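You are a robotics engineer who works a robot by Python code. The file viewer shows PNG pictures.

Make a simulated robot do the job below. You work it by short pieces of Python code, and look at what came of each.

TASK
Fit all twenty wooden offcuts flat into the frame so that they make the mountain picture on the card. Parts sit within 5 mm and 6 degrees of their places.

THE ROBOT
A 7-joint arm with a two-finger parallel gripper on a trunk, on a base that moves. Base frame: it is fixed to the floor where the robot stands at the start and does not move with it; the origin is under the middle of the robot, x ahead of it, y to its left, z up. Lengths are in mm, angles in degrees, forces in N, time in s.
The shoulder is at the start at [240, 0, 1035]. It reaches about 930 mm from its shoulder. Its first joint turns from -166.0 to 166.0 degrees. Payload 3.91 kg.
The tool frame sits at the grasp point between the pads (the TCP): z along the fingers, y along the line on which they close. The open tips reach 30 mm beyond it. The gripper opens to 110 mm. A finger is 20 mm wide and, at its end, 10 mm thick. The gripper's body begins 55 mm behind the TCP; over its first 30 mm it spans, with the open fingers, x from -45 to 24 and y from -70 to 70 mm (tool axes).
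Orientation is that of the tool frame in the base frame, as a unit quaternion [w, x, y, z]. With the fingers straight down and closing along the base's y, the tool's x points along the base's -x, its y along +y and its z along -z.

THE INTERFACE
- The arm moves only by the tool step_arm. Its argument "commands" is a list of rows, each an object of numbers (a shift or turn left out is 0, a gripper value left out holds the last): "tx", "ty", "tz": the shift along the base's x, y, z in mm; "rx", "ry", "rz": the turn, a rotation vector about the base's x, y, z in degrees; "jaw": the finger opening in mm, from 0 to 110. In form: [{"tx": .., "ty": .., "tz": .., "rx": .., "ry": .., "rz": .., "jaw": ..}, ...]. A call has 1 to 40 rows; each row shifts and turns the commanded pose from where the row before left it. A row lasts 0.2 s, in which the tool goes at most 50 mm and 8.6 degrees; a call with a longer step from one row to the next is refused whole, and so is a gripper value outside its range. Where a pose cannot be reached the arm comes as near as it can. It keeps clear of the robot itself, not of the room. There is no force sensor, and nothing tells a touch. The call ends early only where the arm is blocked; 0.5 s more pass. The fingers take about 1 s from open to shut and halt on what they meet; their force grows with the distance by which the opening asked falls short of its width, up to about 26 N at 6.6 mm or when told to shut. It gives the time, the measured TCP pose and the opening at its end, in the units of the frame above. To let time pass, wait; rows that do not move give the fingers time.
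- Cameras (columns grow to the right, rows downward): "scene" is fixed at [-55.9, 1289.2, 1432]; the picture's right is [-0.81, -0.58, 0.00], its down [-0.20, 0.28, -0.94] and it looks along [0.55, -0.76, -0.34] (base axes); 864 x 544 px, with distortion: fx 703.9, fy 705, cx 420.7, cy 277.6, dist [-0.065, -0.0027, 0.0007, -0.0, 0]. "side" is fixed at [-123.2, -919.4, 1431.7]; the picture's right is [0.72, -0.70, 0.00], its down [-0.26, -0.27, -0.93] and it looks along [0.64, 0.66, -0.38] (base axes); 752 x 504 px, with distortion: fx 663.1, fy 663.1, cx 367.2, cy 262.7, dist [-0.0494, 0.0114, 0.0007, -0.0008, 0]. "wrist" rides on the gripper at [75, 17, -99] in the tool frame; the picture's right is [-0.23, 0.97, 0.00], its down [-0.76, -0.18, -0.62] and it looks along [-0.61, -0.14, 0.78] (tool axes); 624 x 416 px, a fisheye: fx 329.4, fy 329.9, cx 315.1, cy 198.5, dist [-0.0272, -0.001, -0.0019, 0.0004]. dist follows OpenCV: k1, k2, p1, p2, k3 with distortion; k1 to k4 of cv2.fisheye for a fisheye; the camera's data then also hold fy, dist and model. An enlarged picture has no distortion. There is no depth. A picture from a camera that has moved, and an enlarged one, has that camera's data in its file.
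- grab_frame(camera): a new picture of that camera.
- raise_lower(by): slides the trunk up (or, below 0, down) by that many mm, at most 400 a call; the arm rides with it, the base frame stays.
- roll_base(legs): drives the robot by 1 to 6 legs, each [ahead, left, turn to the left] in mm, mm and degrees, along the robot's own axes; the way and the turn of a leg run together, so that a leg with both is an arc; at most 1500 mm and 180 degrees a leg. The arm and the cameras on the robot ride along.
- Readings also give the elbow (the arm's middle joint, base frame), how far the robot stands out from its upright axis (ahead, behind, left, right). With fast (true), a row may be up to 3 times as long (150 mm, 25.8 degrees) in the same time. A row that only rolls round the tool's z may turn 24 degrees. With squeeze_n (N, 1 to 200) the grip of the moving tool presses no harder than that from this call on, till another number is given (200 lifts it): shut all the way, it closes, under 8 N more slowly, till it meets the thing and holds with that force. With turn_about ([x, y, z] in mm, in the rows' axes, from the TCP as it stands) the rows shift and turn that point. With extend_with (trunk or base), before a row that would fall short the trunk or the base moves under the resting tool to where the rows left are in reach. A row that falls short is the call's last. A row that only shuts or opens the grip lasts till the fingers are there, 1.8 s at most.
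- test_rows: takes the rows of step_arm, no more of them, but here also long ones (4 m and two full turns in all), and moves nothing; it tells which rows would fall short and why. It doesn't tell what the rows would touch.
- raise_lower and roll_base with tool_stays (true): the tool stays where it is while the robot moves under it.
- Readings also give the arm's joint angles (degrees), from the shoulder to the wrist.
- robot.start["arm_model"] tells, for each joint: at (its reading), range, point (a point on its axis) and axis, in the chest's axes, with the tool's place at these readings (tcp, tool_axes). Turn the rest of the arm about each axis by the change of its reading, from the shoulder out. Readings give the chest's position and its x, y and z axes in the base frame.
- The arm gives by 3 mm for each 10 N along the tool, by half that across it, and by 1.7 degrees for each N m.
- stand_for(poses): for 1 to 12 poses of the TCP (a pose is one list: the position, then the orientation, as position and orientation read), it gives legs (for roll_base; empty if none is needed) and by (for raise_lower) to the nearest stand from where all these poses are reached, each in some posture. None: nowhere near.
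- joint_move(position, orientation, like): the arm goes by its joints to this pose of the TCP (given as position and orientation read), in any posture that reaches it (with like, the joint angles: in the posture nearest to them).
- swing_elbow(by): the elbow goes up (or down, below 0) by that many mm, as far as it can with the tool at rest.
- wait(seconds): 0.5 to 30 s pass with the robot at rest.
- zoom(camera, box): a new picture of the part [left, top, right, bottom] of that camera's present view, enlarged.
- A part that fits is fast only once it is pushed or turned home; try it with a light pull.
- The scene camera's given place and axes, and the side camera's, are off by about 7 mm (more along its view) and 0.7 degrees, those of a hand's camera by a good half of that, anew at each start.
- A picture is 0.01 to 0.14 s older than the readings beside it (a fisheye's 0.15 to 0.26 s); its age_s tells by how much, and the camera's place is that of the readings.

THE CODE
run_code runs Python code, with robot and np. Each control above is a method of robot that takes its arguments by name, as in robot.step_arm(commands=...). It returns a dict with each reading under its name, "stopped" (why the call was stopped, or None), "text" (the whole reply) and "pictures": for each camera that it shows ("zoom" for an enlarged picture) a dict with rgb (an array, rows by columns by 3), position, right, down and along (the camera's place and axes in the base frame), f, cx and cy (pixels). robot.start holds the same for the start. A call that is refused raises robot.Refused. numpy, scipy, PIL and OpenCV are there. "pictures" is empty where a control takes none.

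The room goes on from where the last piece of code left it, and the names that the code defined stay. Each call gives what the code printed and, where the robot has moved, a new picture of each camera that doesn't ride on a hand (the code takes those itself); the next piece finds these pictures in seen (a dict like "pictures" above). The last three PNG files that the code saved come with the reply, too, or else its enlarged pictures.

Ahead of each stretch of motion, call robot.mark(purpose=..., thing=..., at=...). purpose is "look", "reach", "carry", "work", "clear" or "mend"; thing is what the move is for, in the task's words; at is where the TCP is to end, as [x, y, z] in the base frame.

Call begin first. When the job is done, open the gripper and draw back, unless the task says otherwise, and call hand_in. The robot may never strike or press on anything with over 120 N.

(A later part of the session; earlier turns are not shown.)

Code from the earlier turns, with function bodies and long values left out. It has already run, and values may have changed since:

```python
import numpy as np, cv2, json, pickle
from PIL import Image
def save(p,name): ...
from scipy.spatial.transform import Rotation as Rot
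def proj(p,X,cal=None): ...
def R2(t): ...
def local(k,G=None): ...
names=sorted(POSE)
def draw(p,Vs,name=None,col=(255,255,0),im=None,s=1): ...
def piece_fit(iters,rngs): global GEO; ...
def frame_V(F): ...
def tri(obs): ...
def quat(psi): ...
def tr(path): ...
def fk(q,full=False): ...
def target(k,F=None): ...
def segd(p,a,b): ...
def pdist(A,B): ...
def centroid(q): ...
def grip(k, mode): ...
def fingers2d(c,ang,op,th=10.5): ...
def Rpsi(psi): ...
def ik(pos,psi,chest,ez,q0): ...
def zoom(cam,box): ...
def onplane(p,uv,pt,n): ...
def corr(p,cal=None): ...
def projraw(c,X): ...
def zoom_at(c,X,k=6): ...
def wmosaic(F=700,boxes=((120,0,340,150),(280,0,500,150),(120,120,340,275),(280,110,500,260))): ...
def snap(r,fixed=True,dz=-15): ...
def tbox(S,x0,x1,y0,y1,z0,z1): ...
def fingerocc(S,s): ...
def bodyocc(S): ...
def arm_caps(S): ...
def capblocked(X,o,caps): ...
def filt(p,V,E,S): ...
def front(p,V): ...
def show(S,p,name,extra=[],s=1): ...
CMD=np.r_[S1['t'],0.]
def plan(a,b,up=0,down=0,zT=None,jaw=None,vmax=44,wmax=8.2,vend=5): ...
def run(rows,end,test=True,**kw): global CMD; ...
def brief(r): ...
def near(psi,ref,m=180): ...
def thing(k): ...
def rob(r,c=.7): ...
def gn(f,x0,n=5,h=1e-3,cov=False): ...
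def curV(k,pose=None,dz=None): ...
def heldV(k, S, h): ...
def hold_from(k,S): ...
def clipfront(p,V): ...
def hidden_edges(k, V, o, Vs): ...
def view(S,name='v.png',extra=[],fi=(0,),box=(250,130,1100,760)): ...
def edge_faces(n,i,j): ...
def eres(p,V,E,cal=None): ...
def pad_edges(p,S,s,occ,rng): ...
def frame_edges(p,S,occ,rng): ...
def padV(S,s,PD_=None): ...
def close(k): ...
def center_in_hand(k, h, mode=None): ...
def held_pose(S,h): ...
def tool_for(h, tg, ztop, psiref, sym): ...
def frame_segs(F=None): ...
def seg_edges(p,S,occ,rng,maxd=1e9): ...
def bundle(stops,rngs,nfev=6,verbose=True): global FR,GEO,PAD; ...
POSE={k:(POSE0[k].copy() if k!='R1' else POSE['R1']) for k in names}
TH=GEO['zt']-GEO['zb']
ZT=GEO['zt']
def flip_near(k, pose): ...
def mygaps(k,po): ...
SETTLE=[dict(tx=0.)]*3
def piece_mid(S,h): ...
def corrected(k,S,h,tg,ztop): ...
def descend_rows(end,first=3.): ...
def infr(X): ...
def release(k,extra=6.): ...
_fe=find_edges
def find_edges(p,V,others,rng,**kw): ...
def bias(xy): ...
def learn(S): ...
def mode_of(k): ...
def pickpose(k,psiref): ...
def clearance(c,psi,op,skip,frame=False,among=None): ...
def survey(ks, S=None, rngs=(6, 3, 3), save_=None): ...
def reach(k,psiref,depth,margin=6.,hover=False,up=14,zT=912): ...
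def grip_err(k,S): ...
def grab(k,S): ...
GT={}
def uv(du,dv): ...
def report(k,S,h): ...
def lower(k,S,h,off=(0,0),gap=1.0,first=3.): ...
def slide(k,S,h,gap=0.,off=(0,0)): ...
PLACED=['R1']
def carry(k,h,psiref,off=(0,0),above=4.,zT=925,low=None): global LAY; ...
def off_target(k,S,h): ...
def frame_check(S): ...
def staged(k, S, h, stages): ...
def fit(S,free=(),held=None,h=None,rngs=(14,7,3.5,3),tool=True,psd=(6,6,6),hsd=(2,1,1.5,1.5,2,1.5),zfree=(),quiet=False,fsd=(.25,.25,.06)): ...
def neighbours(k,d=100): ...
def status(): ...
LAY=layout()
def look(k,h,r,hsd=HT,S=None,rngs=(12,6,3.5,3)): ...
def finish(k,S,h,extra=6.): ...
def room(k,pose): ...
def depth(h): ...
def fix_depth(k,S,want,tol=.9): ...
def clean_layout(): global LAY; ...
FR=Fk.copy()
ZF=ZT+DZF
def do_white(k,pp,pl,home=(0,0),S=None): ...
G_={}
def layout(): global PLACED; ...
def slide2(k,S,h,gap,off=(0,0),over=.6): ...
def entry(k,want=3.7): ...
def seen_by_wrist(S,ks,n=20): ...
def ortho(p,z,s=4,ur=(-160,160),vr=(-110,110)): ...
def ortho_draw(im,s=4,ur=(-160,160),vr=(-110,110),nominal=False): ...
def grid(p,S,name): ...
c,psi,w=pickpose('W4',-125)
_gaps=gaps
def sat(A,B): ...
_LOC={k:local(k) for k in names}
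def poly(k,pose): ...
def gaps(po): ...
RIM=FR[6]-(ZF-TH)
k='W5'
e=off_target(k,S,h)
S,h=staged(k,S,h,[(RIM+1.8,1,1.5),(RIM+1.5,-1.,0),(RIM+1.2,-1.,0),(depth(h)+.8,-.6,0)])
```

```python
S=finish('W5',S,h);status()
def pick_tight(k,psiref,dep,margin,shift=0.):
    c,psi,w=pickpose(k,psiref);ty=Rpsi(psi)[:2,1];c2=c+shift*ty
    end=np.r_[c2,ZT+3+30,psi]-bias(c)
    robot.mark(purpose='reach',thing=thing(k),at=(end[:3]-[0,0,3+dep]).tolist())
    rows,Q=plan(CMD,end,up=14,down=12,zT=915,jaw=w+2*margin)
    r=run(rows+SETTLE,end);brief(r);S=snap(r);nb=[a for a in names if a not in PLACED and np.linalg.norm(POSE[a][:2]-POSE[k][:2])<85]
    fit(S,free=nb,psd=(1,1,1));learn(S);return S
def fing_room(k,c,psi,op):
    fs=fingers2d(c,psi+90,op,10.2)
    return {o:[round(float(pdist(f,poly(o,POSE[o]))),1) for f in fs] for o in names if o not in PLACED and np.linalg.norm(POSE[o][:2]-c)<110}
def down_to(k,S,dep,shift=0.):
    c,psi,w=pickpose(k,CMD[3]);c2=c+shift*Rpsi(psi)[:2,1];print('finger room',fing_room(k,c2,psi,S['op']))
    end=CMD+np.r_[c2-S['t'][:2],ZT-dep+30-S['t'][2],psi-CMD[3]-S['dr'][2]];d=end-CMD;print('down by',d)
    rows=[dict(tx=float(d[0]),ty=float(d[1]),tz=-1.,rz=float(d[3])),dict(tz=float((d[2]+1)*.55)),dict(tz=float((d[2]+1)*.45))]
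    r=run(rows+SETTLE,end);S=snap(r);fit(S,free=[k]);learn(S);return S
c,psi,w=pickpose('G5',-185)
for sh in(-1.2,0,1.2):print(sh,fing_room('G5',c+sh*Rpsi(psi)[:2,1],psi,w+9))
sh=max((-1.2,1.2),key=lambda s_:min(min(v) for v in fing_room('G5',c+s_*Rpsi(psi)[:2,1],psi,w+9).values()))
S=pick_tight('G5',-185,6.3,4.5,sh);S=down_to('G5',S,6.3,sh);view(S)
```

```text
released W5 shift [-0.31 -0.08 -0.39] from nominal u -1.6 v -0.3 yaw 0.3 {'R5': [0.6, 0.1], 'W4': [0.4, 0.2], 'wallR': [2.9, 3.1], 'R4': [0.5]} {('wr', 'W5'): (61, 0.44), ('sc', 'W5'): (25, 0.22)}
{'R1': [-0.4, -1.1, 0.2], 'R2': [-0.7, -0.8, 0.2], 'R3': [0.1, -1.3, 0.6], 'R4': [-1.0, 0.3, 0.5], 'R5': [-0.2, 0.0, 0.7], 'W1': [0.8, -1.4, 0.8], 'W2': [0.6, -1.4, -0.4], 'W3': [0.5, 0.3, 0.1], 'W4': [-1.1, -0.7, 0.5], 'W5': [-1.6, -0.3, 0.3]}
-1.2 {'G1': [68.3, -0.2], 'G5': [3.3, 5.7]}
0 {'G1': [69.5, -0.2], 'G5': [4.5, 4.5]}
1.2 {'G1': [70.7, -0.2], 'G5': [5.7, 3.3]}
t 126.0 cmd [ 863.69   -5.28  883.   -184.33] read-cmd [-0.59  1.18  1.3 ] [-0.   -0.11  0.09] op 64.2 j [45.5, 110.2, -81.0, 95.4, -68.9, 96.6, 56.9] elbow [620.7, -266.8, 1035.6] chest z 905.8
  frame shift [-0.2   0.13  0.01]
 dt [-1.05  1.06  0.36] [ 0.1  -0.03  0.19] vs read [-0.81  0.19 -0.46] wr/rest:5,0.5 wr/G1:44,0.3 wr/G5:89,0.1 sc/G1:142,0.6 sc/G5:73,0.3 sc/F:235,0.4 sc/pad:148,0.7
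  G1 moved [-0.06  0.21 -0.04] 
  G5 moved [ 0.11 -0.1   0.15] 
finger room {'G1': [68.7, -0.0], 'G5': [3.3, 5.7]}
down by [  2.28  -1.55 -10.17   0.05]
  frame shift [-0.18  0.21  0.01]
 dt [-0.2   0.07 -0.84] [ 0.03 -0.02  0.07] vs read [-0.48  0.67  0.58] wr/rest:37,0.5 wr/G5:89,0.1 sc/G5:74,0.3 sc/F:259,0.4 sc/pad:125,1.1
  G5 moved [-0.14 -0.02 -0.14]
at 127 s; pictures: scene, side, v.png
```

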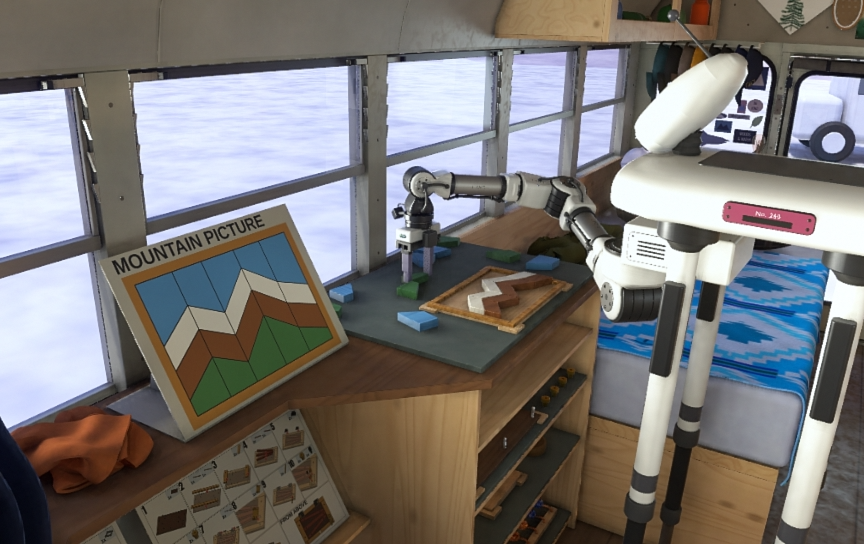

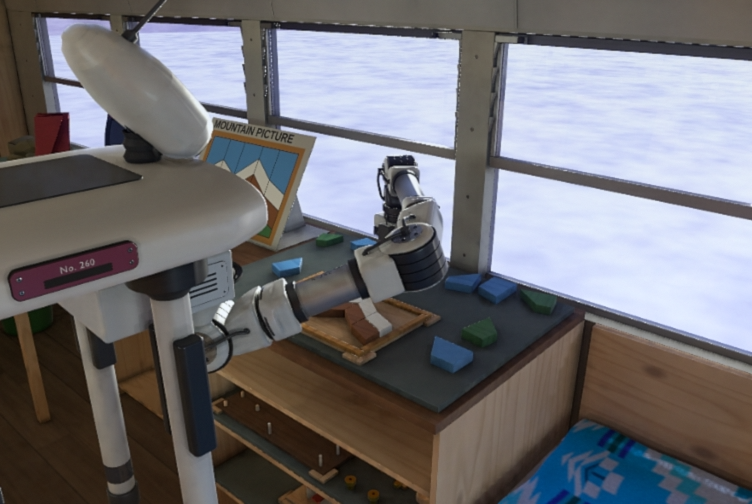

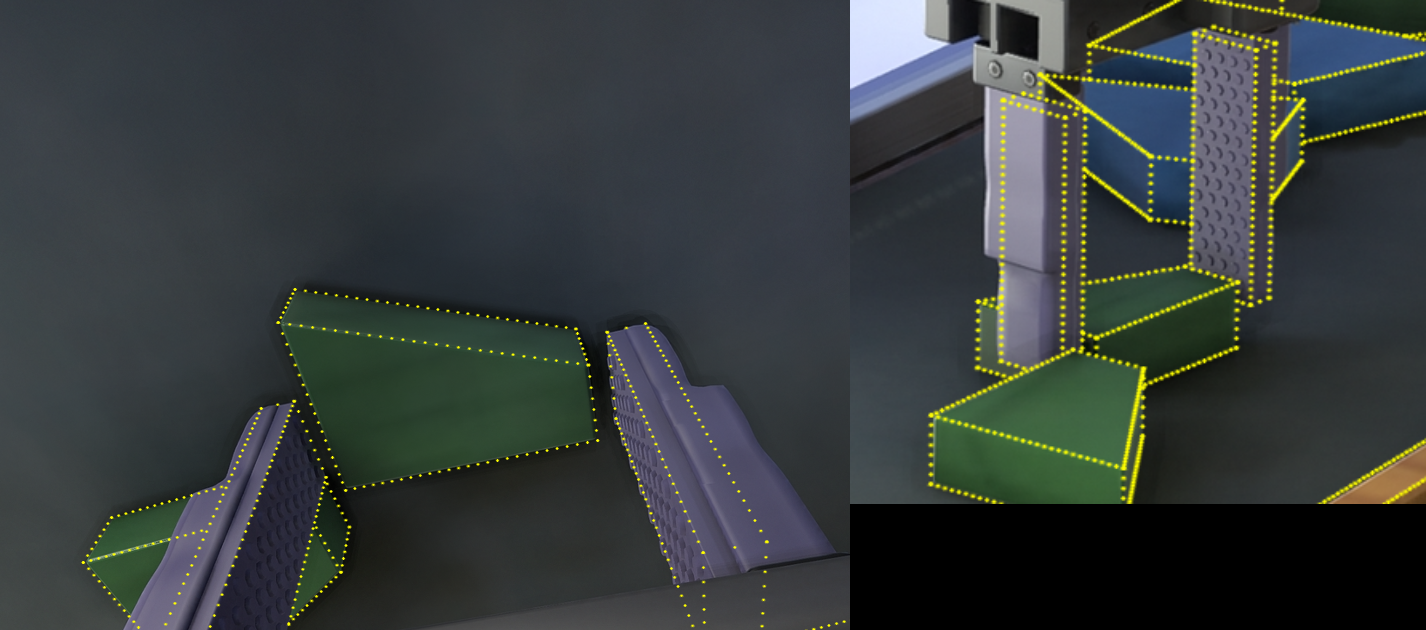

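```python
fit(S,free=['G5','G1'],psd=(2,2,2))
k='G5';Sg,h=grab(k,S)
SOFT=['R3']
S,h=carry(k,h,-176,off=(-4,-3),low=RIM+3.5);view(S,'v0.png');clean_layout();print(mygaps(k,LAY))
e=off_target(k,S,h);assert RIM+.5<e[3]<RIM+6.5
S,h=staged(k,S,h,[(RIM+2,-3.5,-.5),(RIM+1.6,-3,1.3),(RIM+1.2,-3,1.3),(1.5,-3,1.)]);view(S)
```

```text
dt [-0.2   0.09 -0.83] [ 0.03 -0.02  0.07] vs read [-0.48  0.68  0.58] wr/rest:2,0.5 wr/G1:35,0.4 wr/G5:89,0.1 sc/G1:142,0.5 sc/G5:74,0.3 sc/F:259,0.4 sc/pad:124,1.1
  G5 moved [-0.    0.01 -0.  ] 
  G1 moved [-0.    0.02  0.01] 
grip error x -1.1 y 0.3 depth 7.5 yaw -0.0
closed 54.7 expected 55.1 in hand [ 4.39 -0.11 22.61] depth 7.39 (75, 0.05)
target gaps {'G4': [1.3, 1.3], 'wallR': [0.6, 0.7], 'wallB': [1.3, 1.5], 'R5': [1.2, 1.7], 'R4': [2.0]} from nominal [-0.06 -0.8   0.23]
carry rows 14
t 132.1 cmd [ 582.83 -154.57  889.5  -175.92] read-cmd [0.07 2.07 0.  ] [ 0.12 -0.11  0.27] op 54.7 j [99.6, 103.1, -54.1, 140.5, -53.4, 100.7, 44.4] elbow [329.5, -395.1, 1006.8] chest z 905.6
  frame shift [ 0.33  0.1  -0.01]
 dt [ 1.46 -0.02  0.64] [ 0.28 -0.2   0.19] vs read [ 0.69 -1.92  0.41] depth 7.36 wr/G5:75,0.2 wr/R5:63,1.1 wr/W4:24,1.4 wr/F:79,0.6 sc/G5:81,0.6 sc/F:253,0.5 sc/pad:85,0.8 si/F:64,0.5 ['R3', 'R4', 'R5', 'W4', 'W5'] {'R5': [-0.7, -0.5, 0.0]}
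  G5 off target u -4.42 v -2.41 yaw 0.12; bottom above floor 12.51; tips above neighbours 5.14; tilt [-0.12 -0.42] gaps {'wallR': [4.9, 5.0], 'wallB': [-1.5, -1.1], 'R5': [4.6, 5.0], 'R4': [5.9]}
{'G4': [1.2, 1.3], 'wallR': [0.8, 0.9], 'wallB': [0.9, 1.3], 'R5': [0.9, 1.2], 'R4': [2.2]}
  frame shift [-0.01 -0.35  0.02]
 dt [ 0.65 -0.27  5.93] [-0.51 -0.6   0.12] vs read [ 0.09 -1.44  0.19] depth 7.35 wr/G5:52,0.8 wr/F:108,0.3 sc/G5:38,0.6 sc/F:280,0.4 sc/pad:90,0.8 si/F:66,0.5 ['R4', 'R5', 'W4', 'W5'] {'R5': [-0.2, 0.8, -0.0], 'W5': [-0.3, 0.4, -0.2]}
  G5 off target u -2.35 v 0.42 yaw -0.05; bottom above floor 6.82; tips above neighbours -0.58; tilt [-0.47  0.45] gaps {'wallR': [3.5, 3.6], 'wallB': [1.4, 1.7], 'R5': [0.9, 1.3], 'R4': [2.5]}
at 134 s; pictures: scene, side, v0.png, v.png
```

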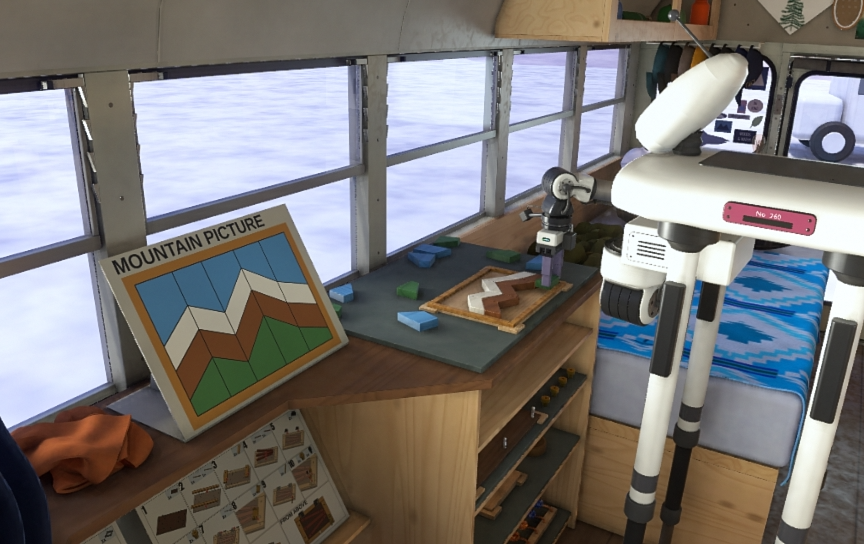

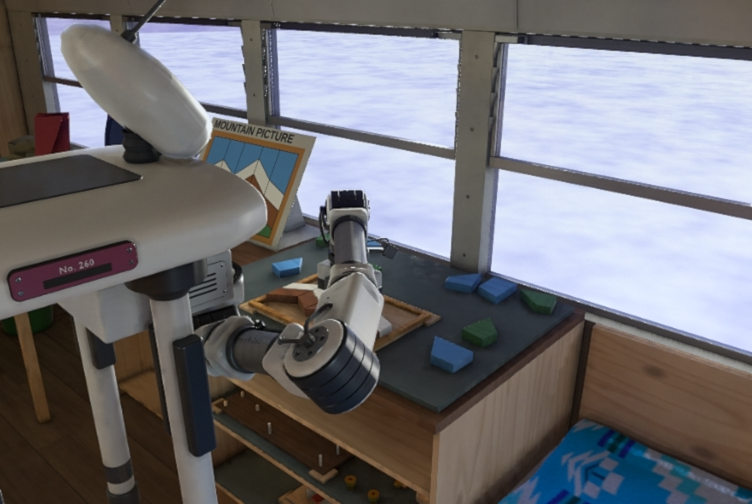

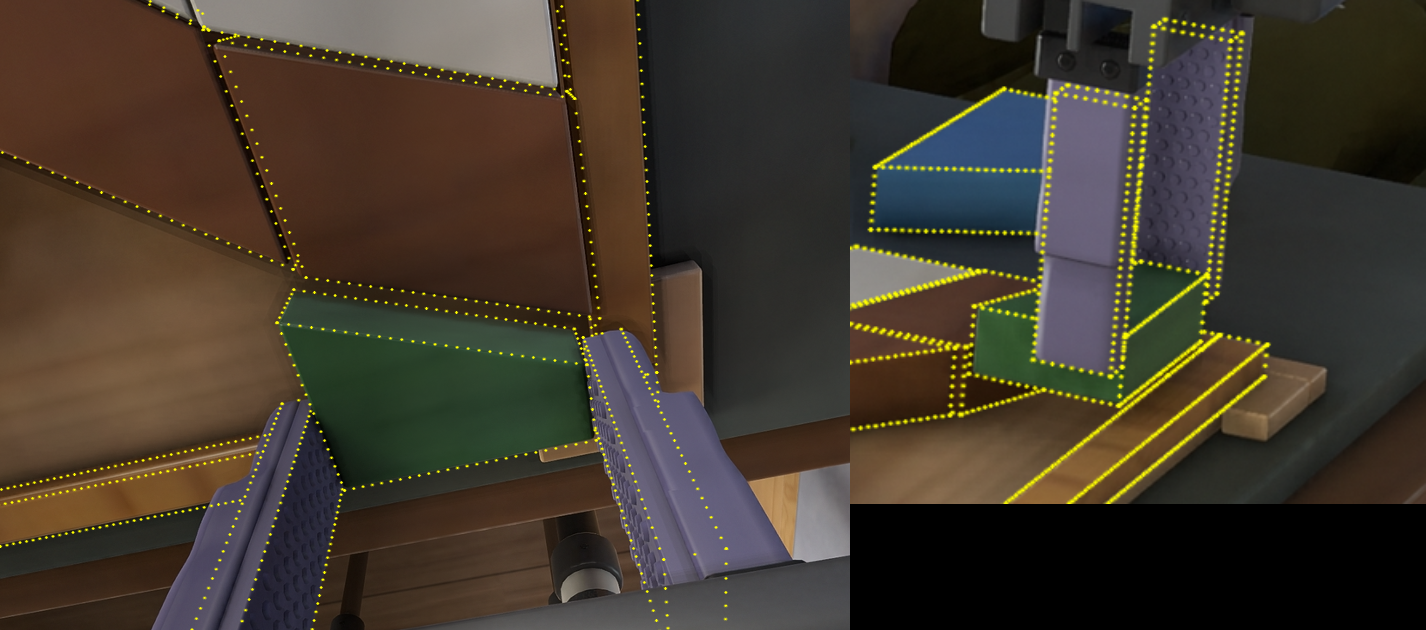

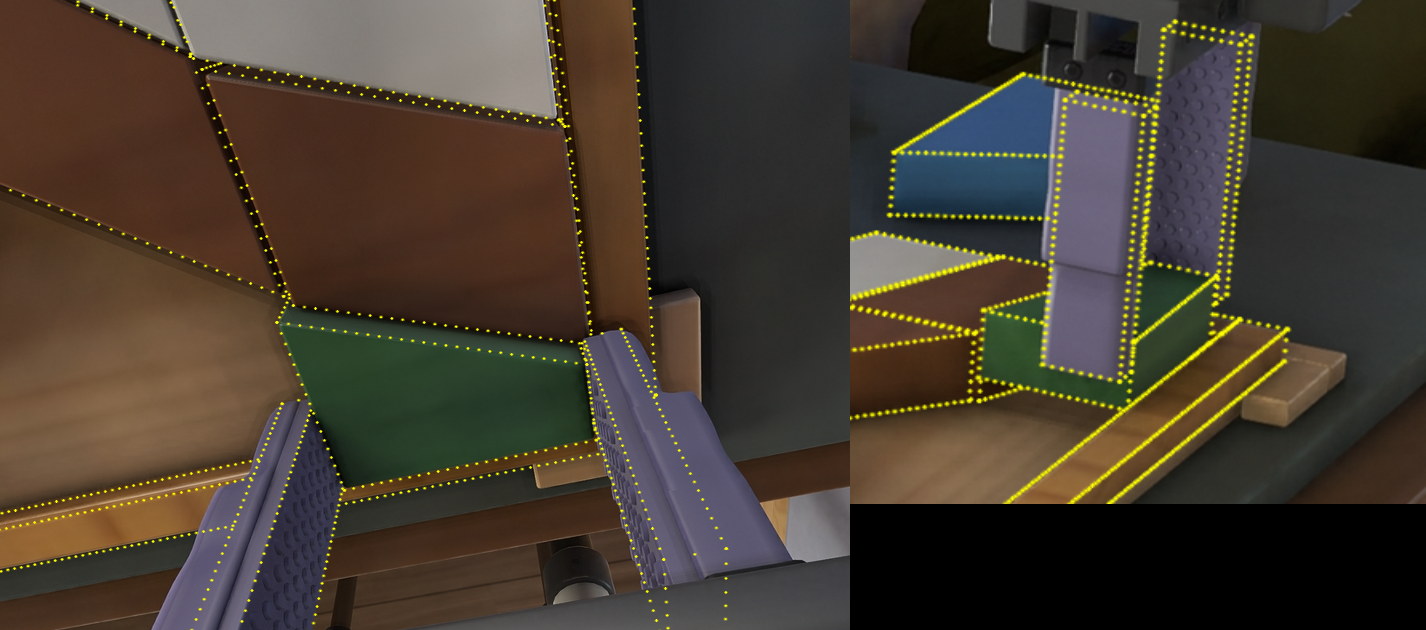

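```python
fs=fingers2d(S['t'][:2],CMD[3]+90,S['op']);print([infr(np.c_[f,np.zeros(4)])[:,:2].round(1).tolist() for f in fs],infr(curV('R5'))[:4,:2])
robot.mark(purpose='mend',thing=thing(k),at=(CMD[:3]+np.r_[uv(3.3,-.3),-1]).tolist())
d=uv(3.3,-.4)
rows=[dict(tz=6.),dict(tx=float(d[0]*.6),ty=float(d[1]*.6)),dict(tx=float(d[0]*.4),ty=float(d[1]*.4)),dict(tz=-2.5),dict(tz=-2.)]
end=CMD+np.r_[d,1.5,0];r=run(rows+SETTLE,end);S,h=look(k,h,r);view(S)
fs=fingers2d(S['t'][:2],CMD[3]+90,S['op']);print([pdist(f,poly('R5',POSE['R5'])) for f in fs])
```

```text
[[[135.6, -90.6], [146.1, -90.6], [146.0, -70.6], [135.5, -70.6]], [[80.9, -90.8], [70.4, -90.9], [70.3, -70.9], [80.8, -70.8]]] [[137.74 -32.94]
 [ 82.37 -11.93]
 [ 82.83 -51.1 ]
 [138.2  -72.11]]
 dt [ 0.7  -0.69  4.58] [-0.21 -0.46  0.13] vs read [-0.03 -0.7   0.9 ] depth 7.28 wr/G5:52,0.4 wr/R5:49,1.3 wr/F:93,0.2 sc/G5:38,0.5 sc/F:273,0.4 sc/pad:84,0.7 si/F:95,0.4 ['R4', 'R5', 'W4', 'W5'] {}
  G5 off target u 1.36 v -0.04 yaw -0.07; bottom above floor 6.88; tips above neighbours -0.44; tilt [-0.2   0.28] gaps {'wallR': [-0.2, -0.1], 'wallB': [1.0, 1.3], 'R5': [0.2, 0.5], 'R4': [3.0]}
[np.float64(0.882139589384235), np.float64(18.347323417966926)]
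at 135 s; pictures: scene, side, v.png
```

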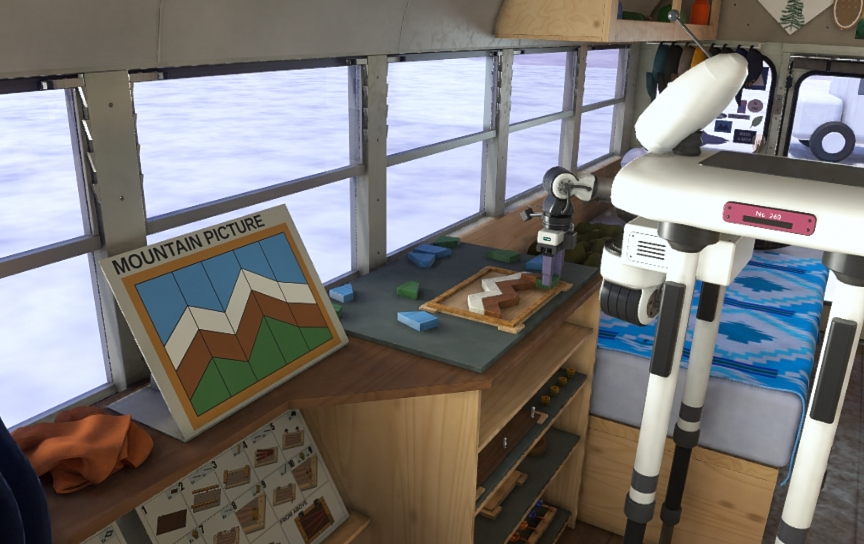

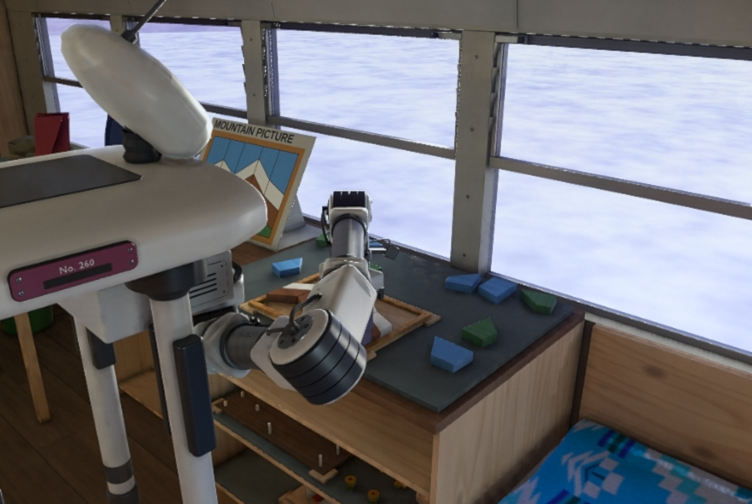

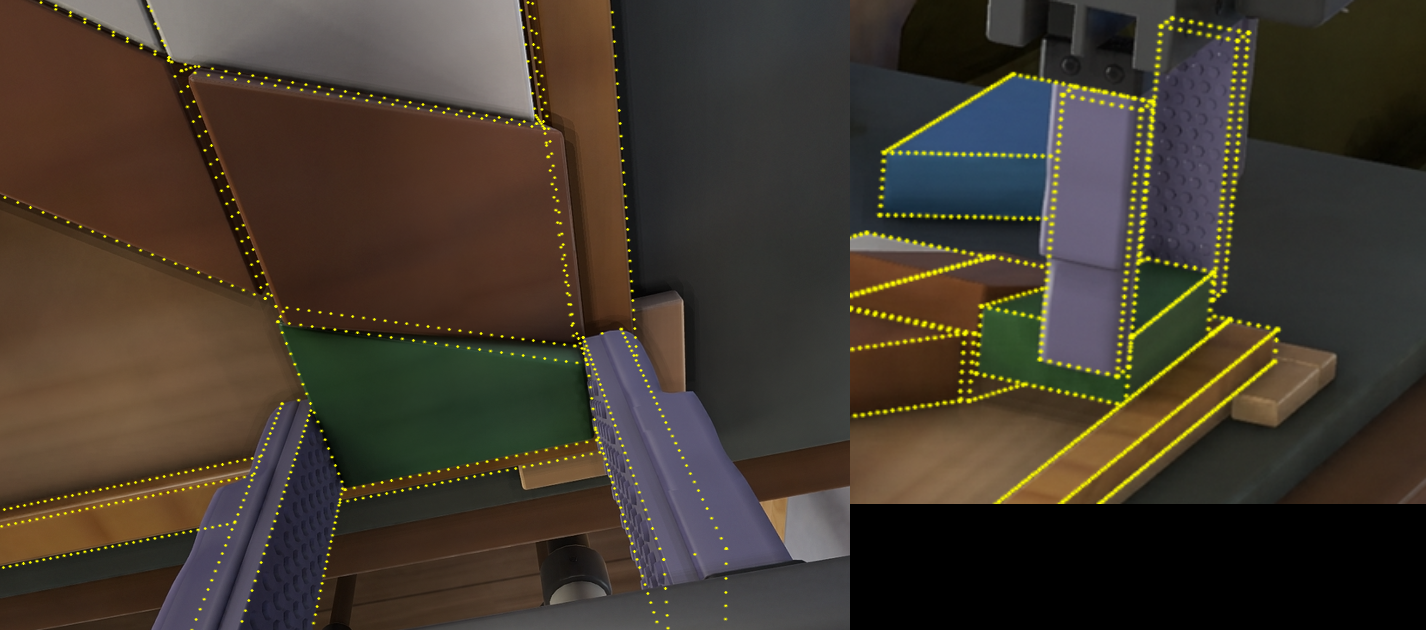

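```python
d=uv(-.9,0)
robot.mark(purpose='mend',thing=thing(k),at=(CMD[:3]+np.r_[d,5]).tolist())
rows=[dict(tz=3.),dict(tz=2.),dict(tx=float(d[0]),ty=float(d[1]))]
end=CMD+np.r_[d,5.,0];r=run(rows+SETTLE,end);S,h=look(k,h,r);view(S)
```

```text
dt [ 1.28 -0.73  0.54] [ 0.09 -0.14  0.13] vs read [ 0.69 -0.94 -0.63] depth 7.23 wr/G5:52,0.3 wr/R5:47,2.3 wr/F:95,0.2 sc/G5:39,0.5 sc/F:263,0.3 sc/pad:84,0.6 si/F:93,0.4 ['R4', 'R5', 'W4', 'W5'] {'R5': [0.0, -0.7, 0.1]}
  G5 off target u 0.40 v 0.35 yaw -0.04; bottom above floor 7.77; tips above neighbours 0.53; tilt [0.24 0.05] gaps {'wallR': [0.6, 0.7], 'wallB': [1.4, 1.7], 'R5': [0.3, 0.7], 'R4': [2.1]}
at 137 s; pictures: scene, side, v.png
```

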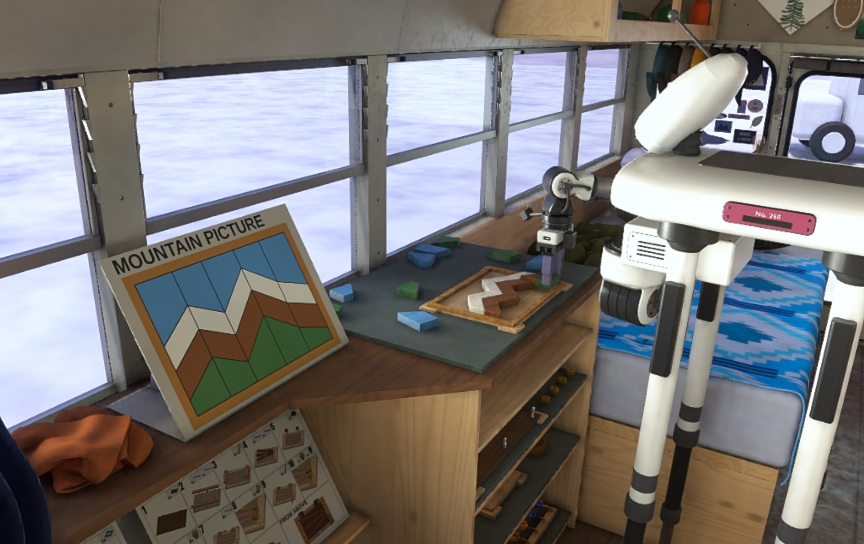

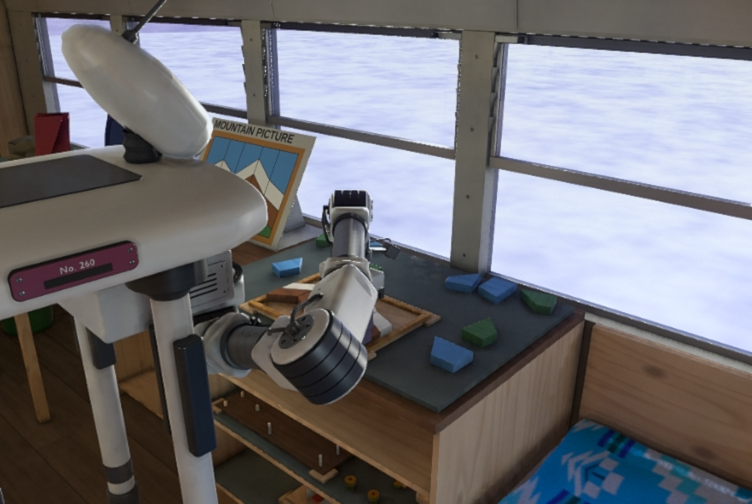

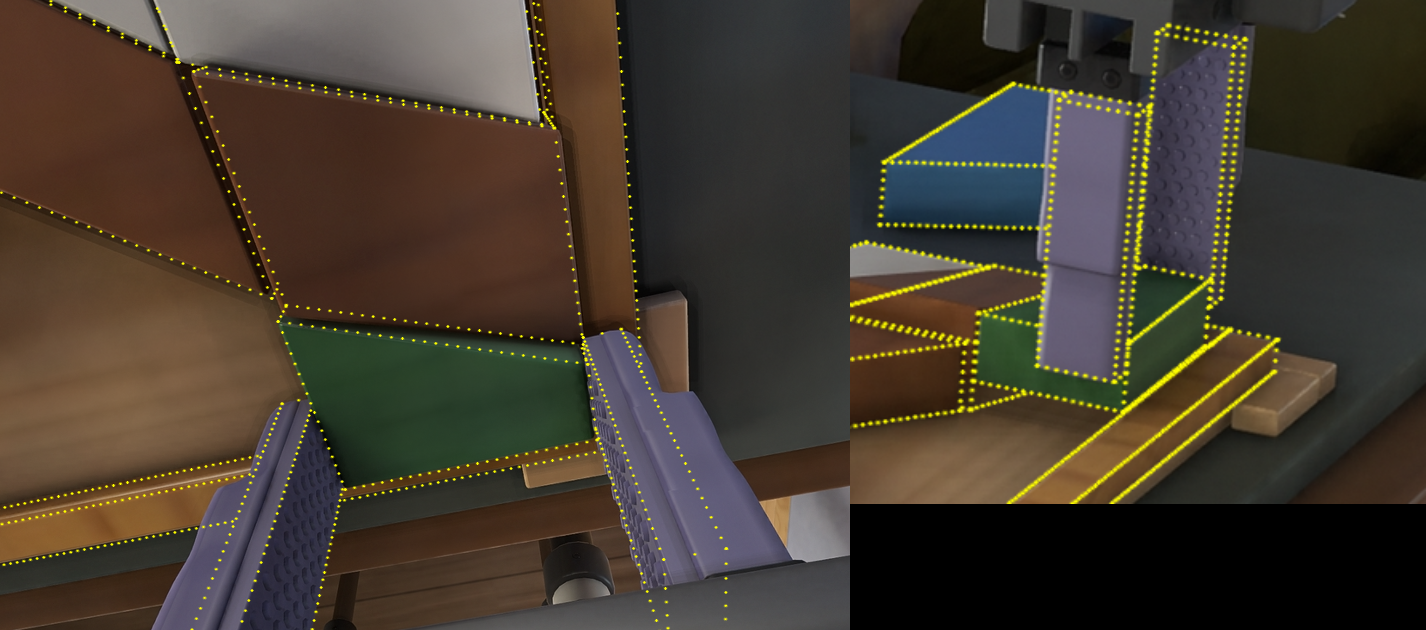

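```python
def fit6(k,S,ims,x0=np.zeros(6),rngs=(20,12,7,4),others=None):
    V0=curV(k);c=V0.mean(0);x=np.array(x0,float)
    VV=lambda x:(V0-c)@Rot.from_rotvec(np.radians(x[3:])).as_matrix().T+c+x[:3]
    for rng in rngs:
        V=VV(x);ob=[]
        for p in ims:
            occ=[curV(a) for a in PLACED if a!=k and np.linalg.norm(POSE[a][:2]-c[:2])<100]+frame_V(FR)+fingerocc(S,1)+fingerocc(S,-1)+([heldV(S['held'],S,S['h'])] if S.get('held') else [])
            ob.append((p,filt(p,V,_fe(p,V,occ,rng,kinds=('top','sil','vsil')),S)))
        x=gn(lambda y:np.r_[np.concatenate([rob(eres(p,VV(y),E),max(1,rng/3))/2 for p,E in ob]),y/[3,3,5,8,8,3]],x)
    return x,VV(x)
x,V=fit6('R5',S,[S['w'],S['fix'][0]],x0=[-1,0,3.5,0,-8,0]);print(x,infr(V))
za=zoom_at('scene',np.r_[POSE['R5'][:2],855],9);a=za['rgb'];save(za,'a1.png')
zw=zoom('wrist',[170,0,420,200]);zw['stop']=S;draw(zw,[V],'a2.png',s=1.5)
```

```text
[ 0.42  0.21  4.39  9.04  1.34 -0.51] [[139.71 -32.5   17.51]
 [ 85.19 -11.01  26.  ]
 [ 85.38 -50.19  26.44]
 [139.9  -71.68  17.95]
 [136.91 -32.71   0.03]
 [ 82.38 -11.22   8.52]
 [ 82.57 -50.4    8.96]
 [137.1  -71.89   0.47]]
at 137 s; pictures: a1.png, a2.png
```

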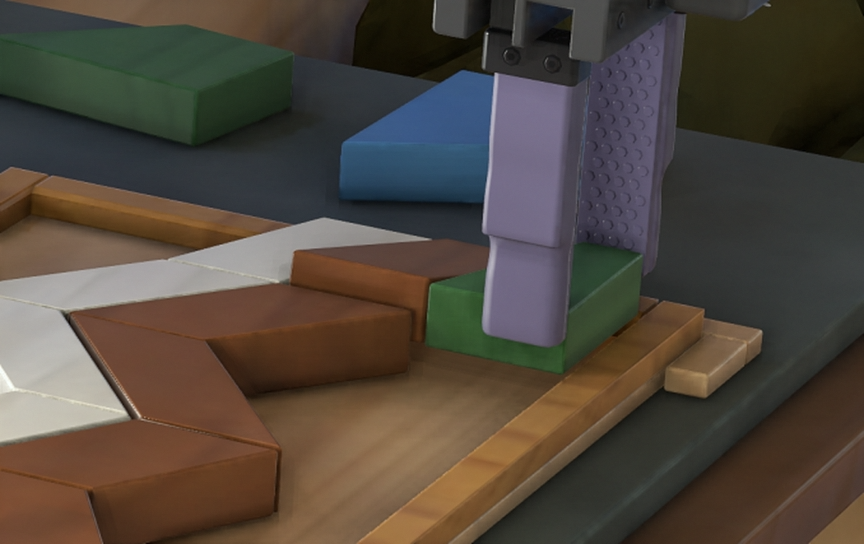

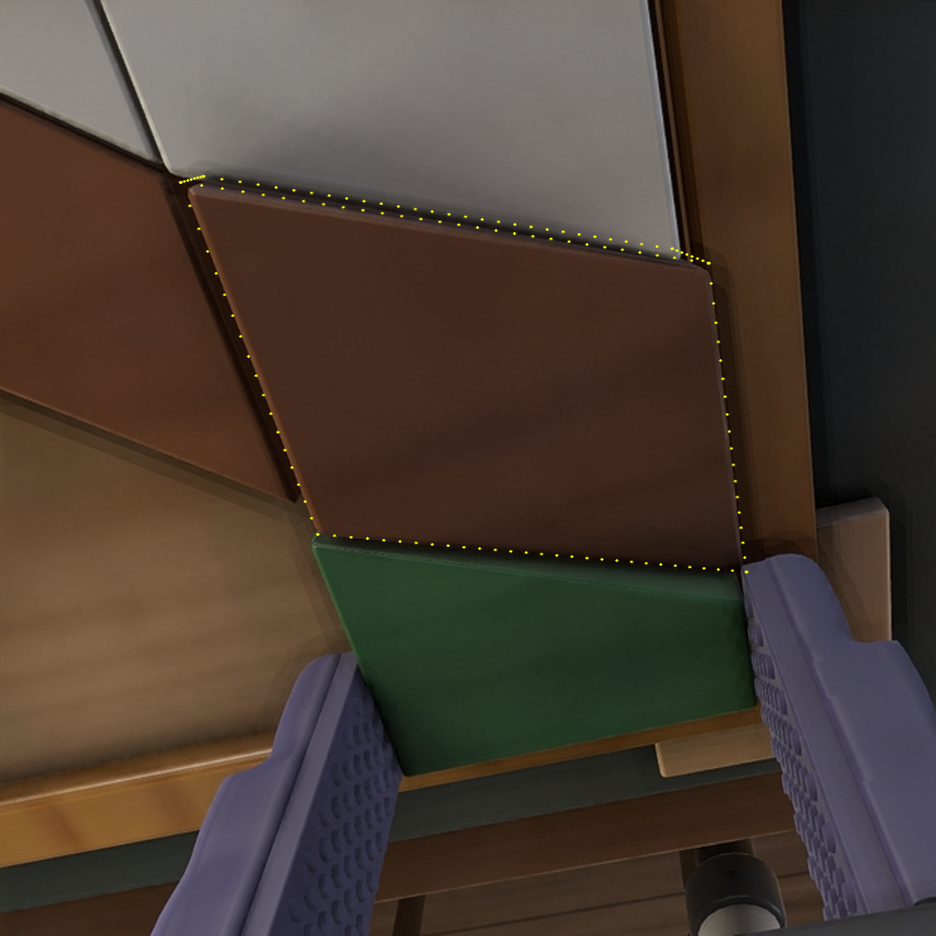

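```python
S=finish('G5',S,h,extra=8);view(S)
for a in('R5','G5'):
    x,V=fit6(a,S,[S['w'],S['fix'][0]],rngs=(12,7,4));print(a,x)
za=zoom_at('scene',np.r_[POSE['R5'][:2],855],8);save(za,'a1.png')
```

```text
released G5 shift [ 0.95  2.42 -0.4 ] from nominal u -1.6 v 1.1 yaw -0.1 {'wallR': [3.1, 3.1], 'wallB': [2.7, 2.6], 'R5': [0.2, 0.9], 'R4': [0.9]} {('wr', 'G5'): (55, 0.24), ('sc', 'G5'): (36, 1.34)}
R5 [ 0.49  0.09  0.39  0.06  0.73 -0.36]
G5 [ 0.48 -0.14  0.82  0.3   0.19 -0.05]
at 138 s; pictures: scene, side, v.png, a1.png
```

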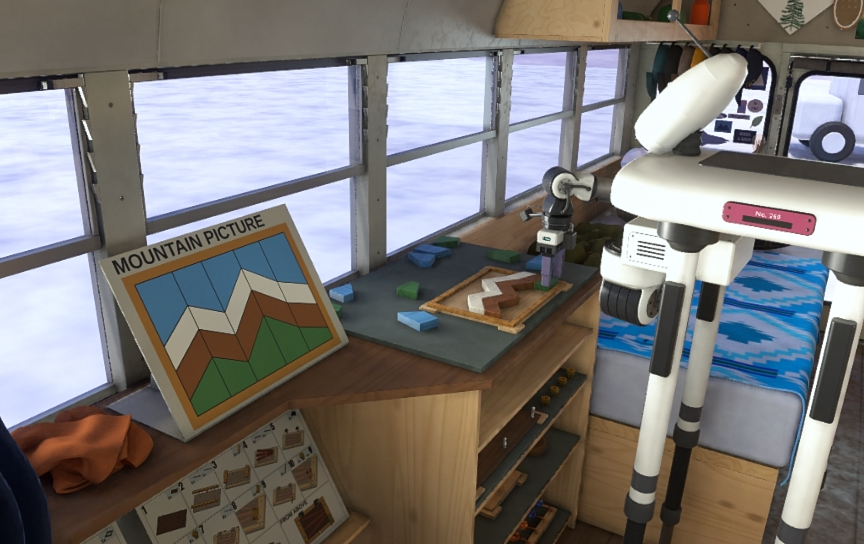

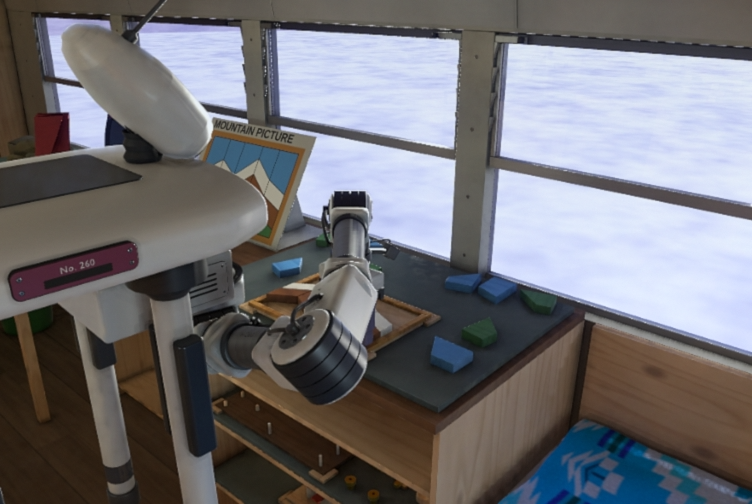

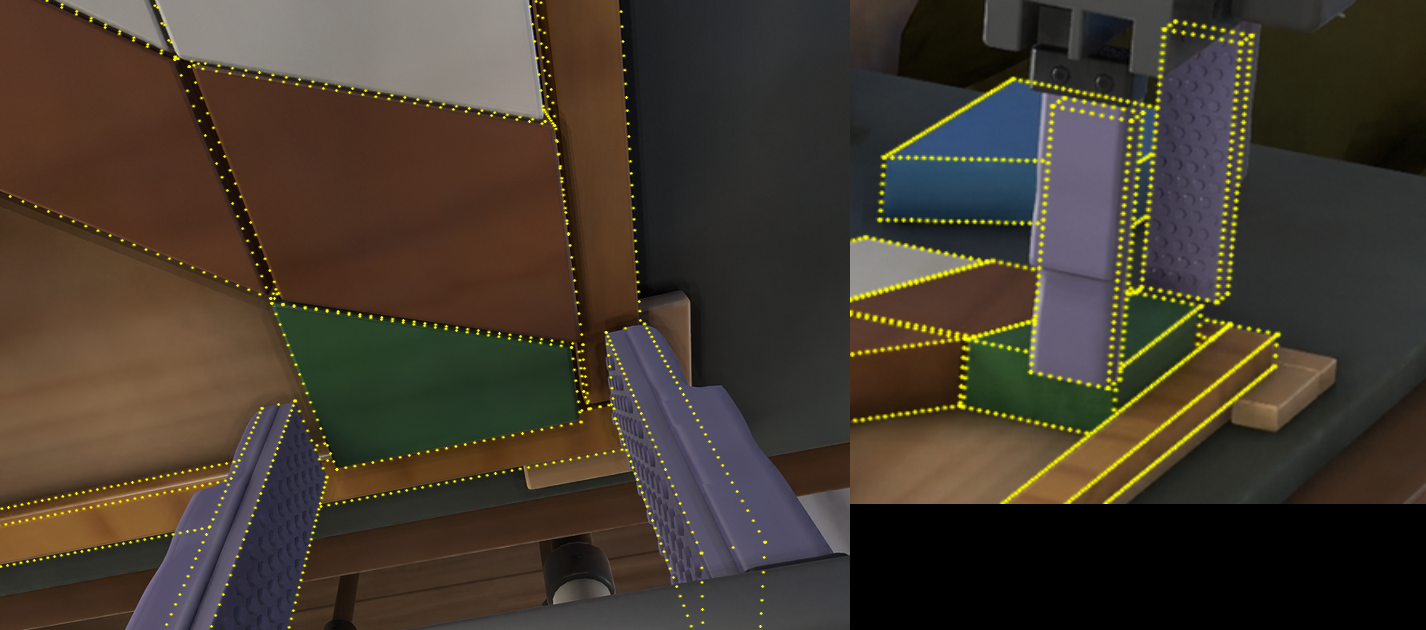

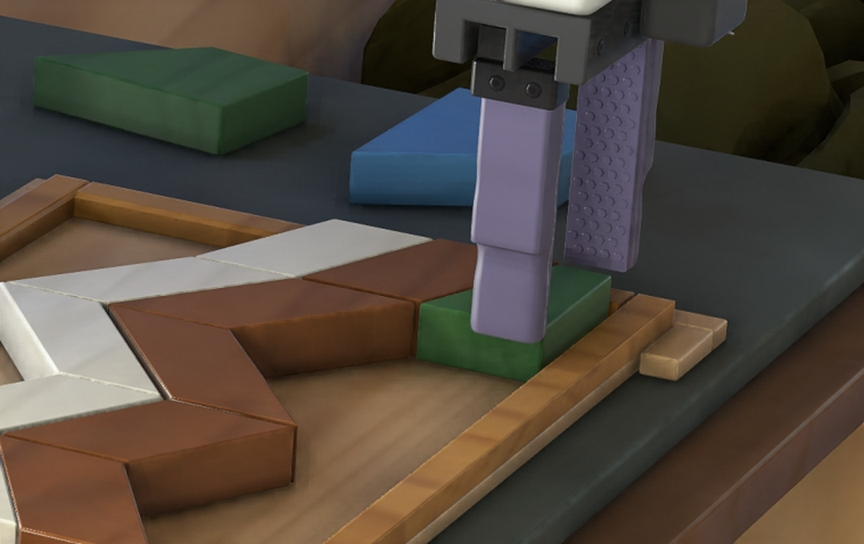

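```python
def set_target(k,du,dv):
    global LAY
    LAY=dict(LAY);LAY[k]=target(k)+np.r_[uv(du,dv),0]
def room_pieces(k,pose):
    q=poly(k,pose);return min([99]+[pdist(q,poly(a,POSE[a])) for a in PLACED if np.linalg.norm(POSE[a][:2]-pose[:2])<130])
def entry2(k,want=4.):
    L=LAY[k];best=None
    for rad in np.arange(1,18.1,.5):
        for an in np.radians(np.arange(0,360,5)):
            o=rad*np.array([np.cos(an),np.sin(an)]);c=room_pieces(k,L+np.r_[uv(*o),0])
            if best is None or c>best[0]:best=(c,o)
        if best[0]>=want:break
    print('entry',k,best);return best
def carry2(k,h,psiref,off,low,zT=925):
    tg=LAY[k].copy();tg[:2]+=uv(*off)
    end=tool_for(h,tg,ZF+low,psiref,False);end-=bias(end)
    robot.mark(purpose='carry',thing=thing(k),at=tool_for(h,LAY[k],ZF+depth(h)+.8,psiref,False)[:3].tolist())
    rows,Q=plan(CMD,end,up=22,down=max(14,14+TH-low),zT=zT)
    r=run(rows+SETTLE,end);print('carry rows',len(rows));brief(r)
    S,h=look(k,h,r);learn(S);return S,h
def place_trap(k,h,pl,du,dv):
    set_target(k,du,dv);c,o=entry2(k);assert c>3.4
    S,h=carry2(k,h,pl,o,RIM+3.5);view(S,'v0.png');set_target(k,du,dv);G_.update(S=S,h=h)
    e=off_target(k,S,h);assert RIM+.3<e[3]<RIM+6.5
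    n=e[:2]/np.linalg.norm(e[:2]);ov=-.4*n
    S,h=staged(k,S,h,[(RIM+2.2,*(e[:2]*.45)),(RIM+1.9,*ov),(RIM+1.5,*ov),(depth(h)+.9,*ov)]);view(S);G_.update(S=S,h=h)
    e=off_target(k,S,h);R_=S['R']@h[0];print(e)
    assert abs(e[3]-depth(h)-.9)<1.3 and np.abs(e[:2]).max()<1.6 and np.degrees(np.abs(R_[:2,2]).max())<1.2 and S['q'][('wr',k)][1]<.9
    return S,h
k='G4';S=reach(k,-186,5.);S=fix_depth(k,S,5,1.1);Sg,h=grab(k,S)
S,h=place_trap(k,h,-176,.4,.5)
```

```text
reach G4 finger clearance [(63.3, 'B1'), (121.8, 'B5')] rows 11
t 140.6 cmd [ 783.61 -297.52  874.32 -185.76] read-cmd [-1.11 -0.38  2.48] [0.   0.   0.02] op 63.8 j [82.6, 106.7, -77.9, 99.3, -71.2, 98.7, 25.8] elbow [436.2, -387.6, 1017.6] chest z 905.5
 dt [ 0.15 -0.05  2.2 ] [ 0.05 -0.14 -0.15] vs read [ 1.38  0.77 -0.24] wr/rest:6,0.5 wr/G4:115,0.1 wr/F:24,0.3 sc/G4:131,0.5 sc/F:236,0.3 sc/pad:134,0.6 si/G4:107,0.5 si/pad:134,0.5
  G4 moved [-0.06 -0.11 -0.22] 
 dt [0.21 0.01 1.33] [ 0.07 -0.13 -0.09] vs read [ 0.57  0.1  -0.29] wr/G4:115,0.1 wr/F:22,0.5 sc/G4:131,0.5 sc/F:246,0.3 sc/pad:125,0.4 si/G4:105,0.4 si/pad:120,0.6
  G4 moved [0.16 0.15 0.03] 
grip error x 1.5 y 0.1 depth 5.9 yaw -0.1
closed 50.3 expected 51.3 in hand [ 2.09 -0.06 24.19] depth 5.81 (93, 0.09)
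entry G4 (np.float64(4.156994160701058), array([-5.25, -9.09]))
carry rows 13
t 146.2 cmd [ 591.12  -98.04  890.68 -176.13] read-cmd [-0.52  0.24  2.12] [-0.    0.11 -0.2 ] op 50.6 j [91.2, 108.4, -53.7, 141.5, -50.2, 95.9, 54.9] elbow [381.1, -387.6, 1038.4] chest z 904.2
 dt [-0.29 -1.06  1.27] [ 0.1   0.13 -0.26] vs read [ 0.33 -1.61 -0.89] depth 5.96 wr/G4:93,0.1 wr/W3:35,1.4 wr/F:78,0.2 sc/G4:124,0.5 sc/R2:22,1.4 sc/F:341,0.3 sc/pad:81,1.0 ['R2', 'R3', 'R4', 'R5', 'W3', 'W4', 'W5', 'G5'] {}
  G4 off target u -4.71 v -10.27 yaw -0.38; bottom above floor 12.91; tips above neighbours 6.96; tilt [ 0.17 -0.21] gaps {'wallB': [-8.2, -8.5], 'G5': [3.6, 3.8], 'R4': [10.8, 11.9], 'R3': [5.5], 'R5': [11.6]}
 dt [-1.44  0.17  0.32] [-0.12 -0.07 -0.01] vs read [ 0.14 -0.38 -0.06] depth 6.25 wr/G4:69,0.8 wr/R4:65,1.0 wr/W3:41,1.9 wr/F:75,0.2 sc/G4:61,0.3 sc/R2:22,1.7 sc/W3:29,1.1 sc/F:379,0.2 sc/pad:80,1.2 si/F:3,0.3 ['R2', 'R3', 'R4', 'R5', 'W3', 'W4', 'W5', 'G5'] {'W4': [0.4, -0.2, -0.1], 'G5': [-0.3, -0.4, -0.1]}
  G4 off target u -0.88 v -0.92 yaw 0.31; bottom above floor 6.21; tips above neighbours -0.05; tilt [-0.01 -0.06] gaps {'wallB': [0.9, 1.1], 'G5': [0.2, -0.1], 'R4': [1.6, 2.2], 'R3': [0.4], 'R5': [1.9]}
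[-0.88 -0.92  0.31  6.21]
at 148 s; pictures: scene, side, v0.png, v.png
```

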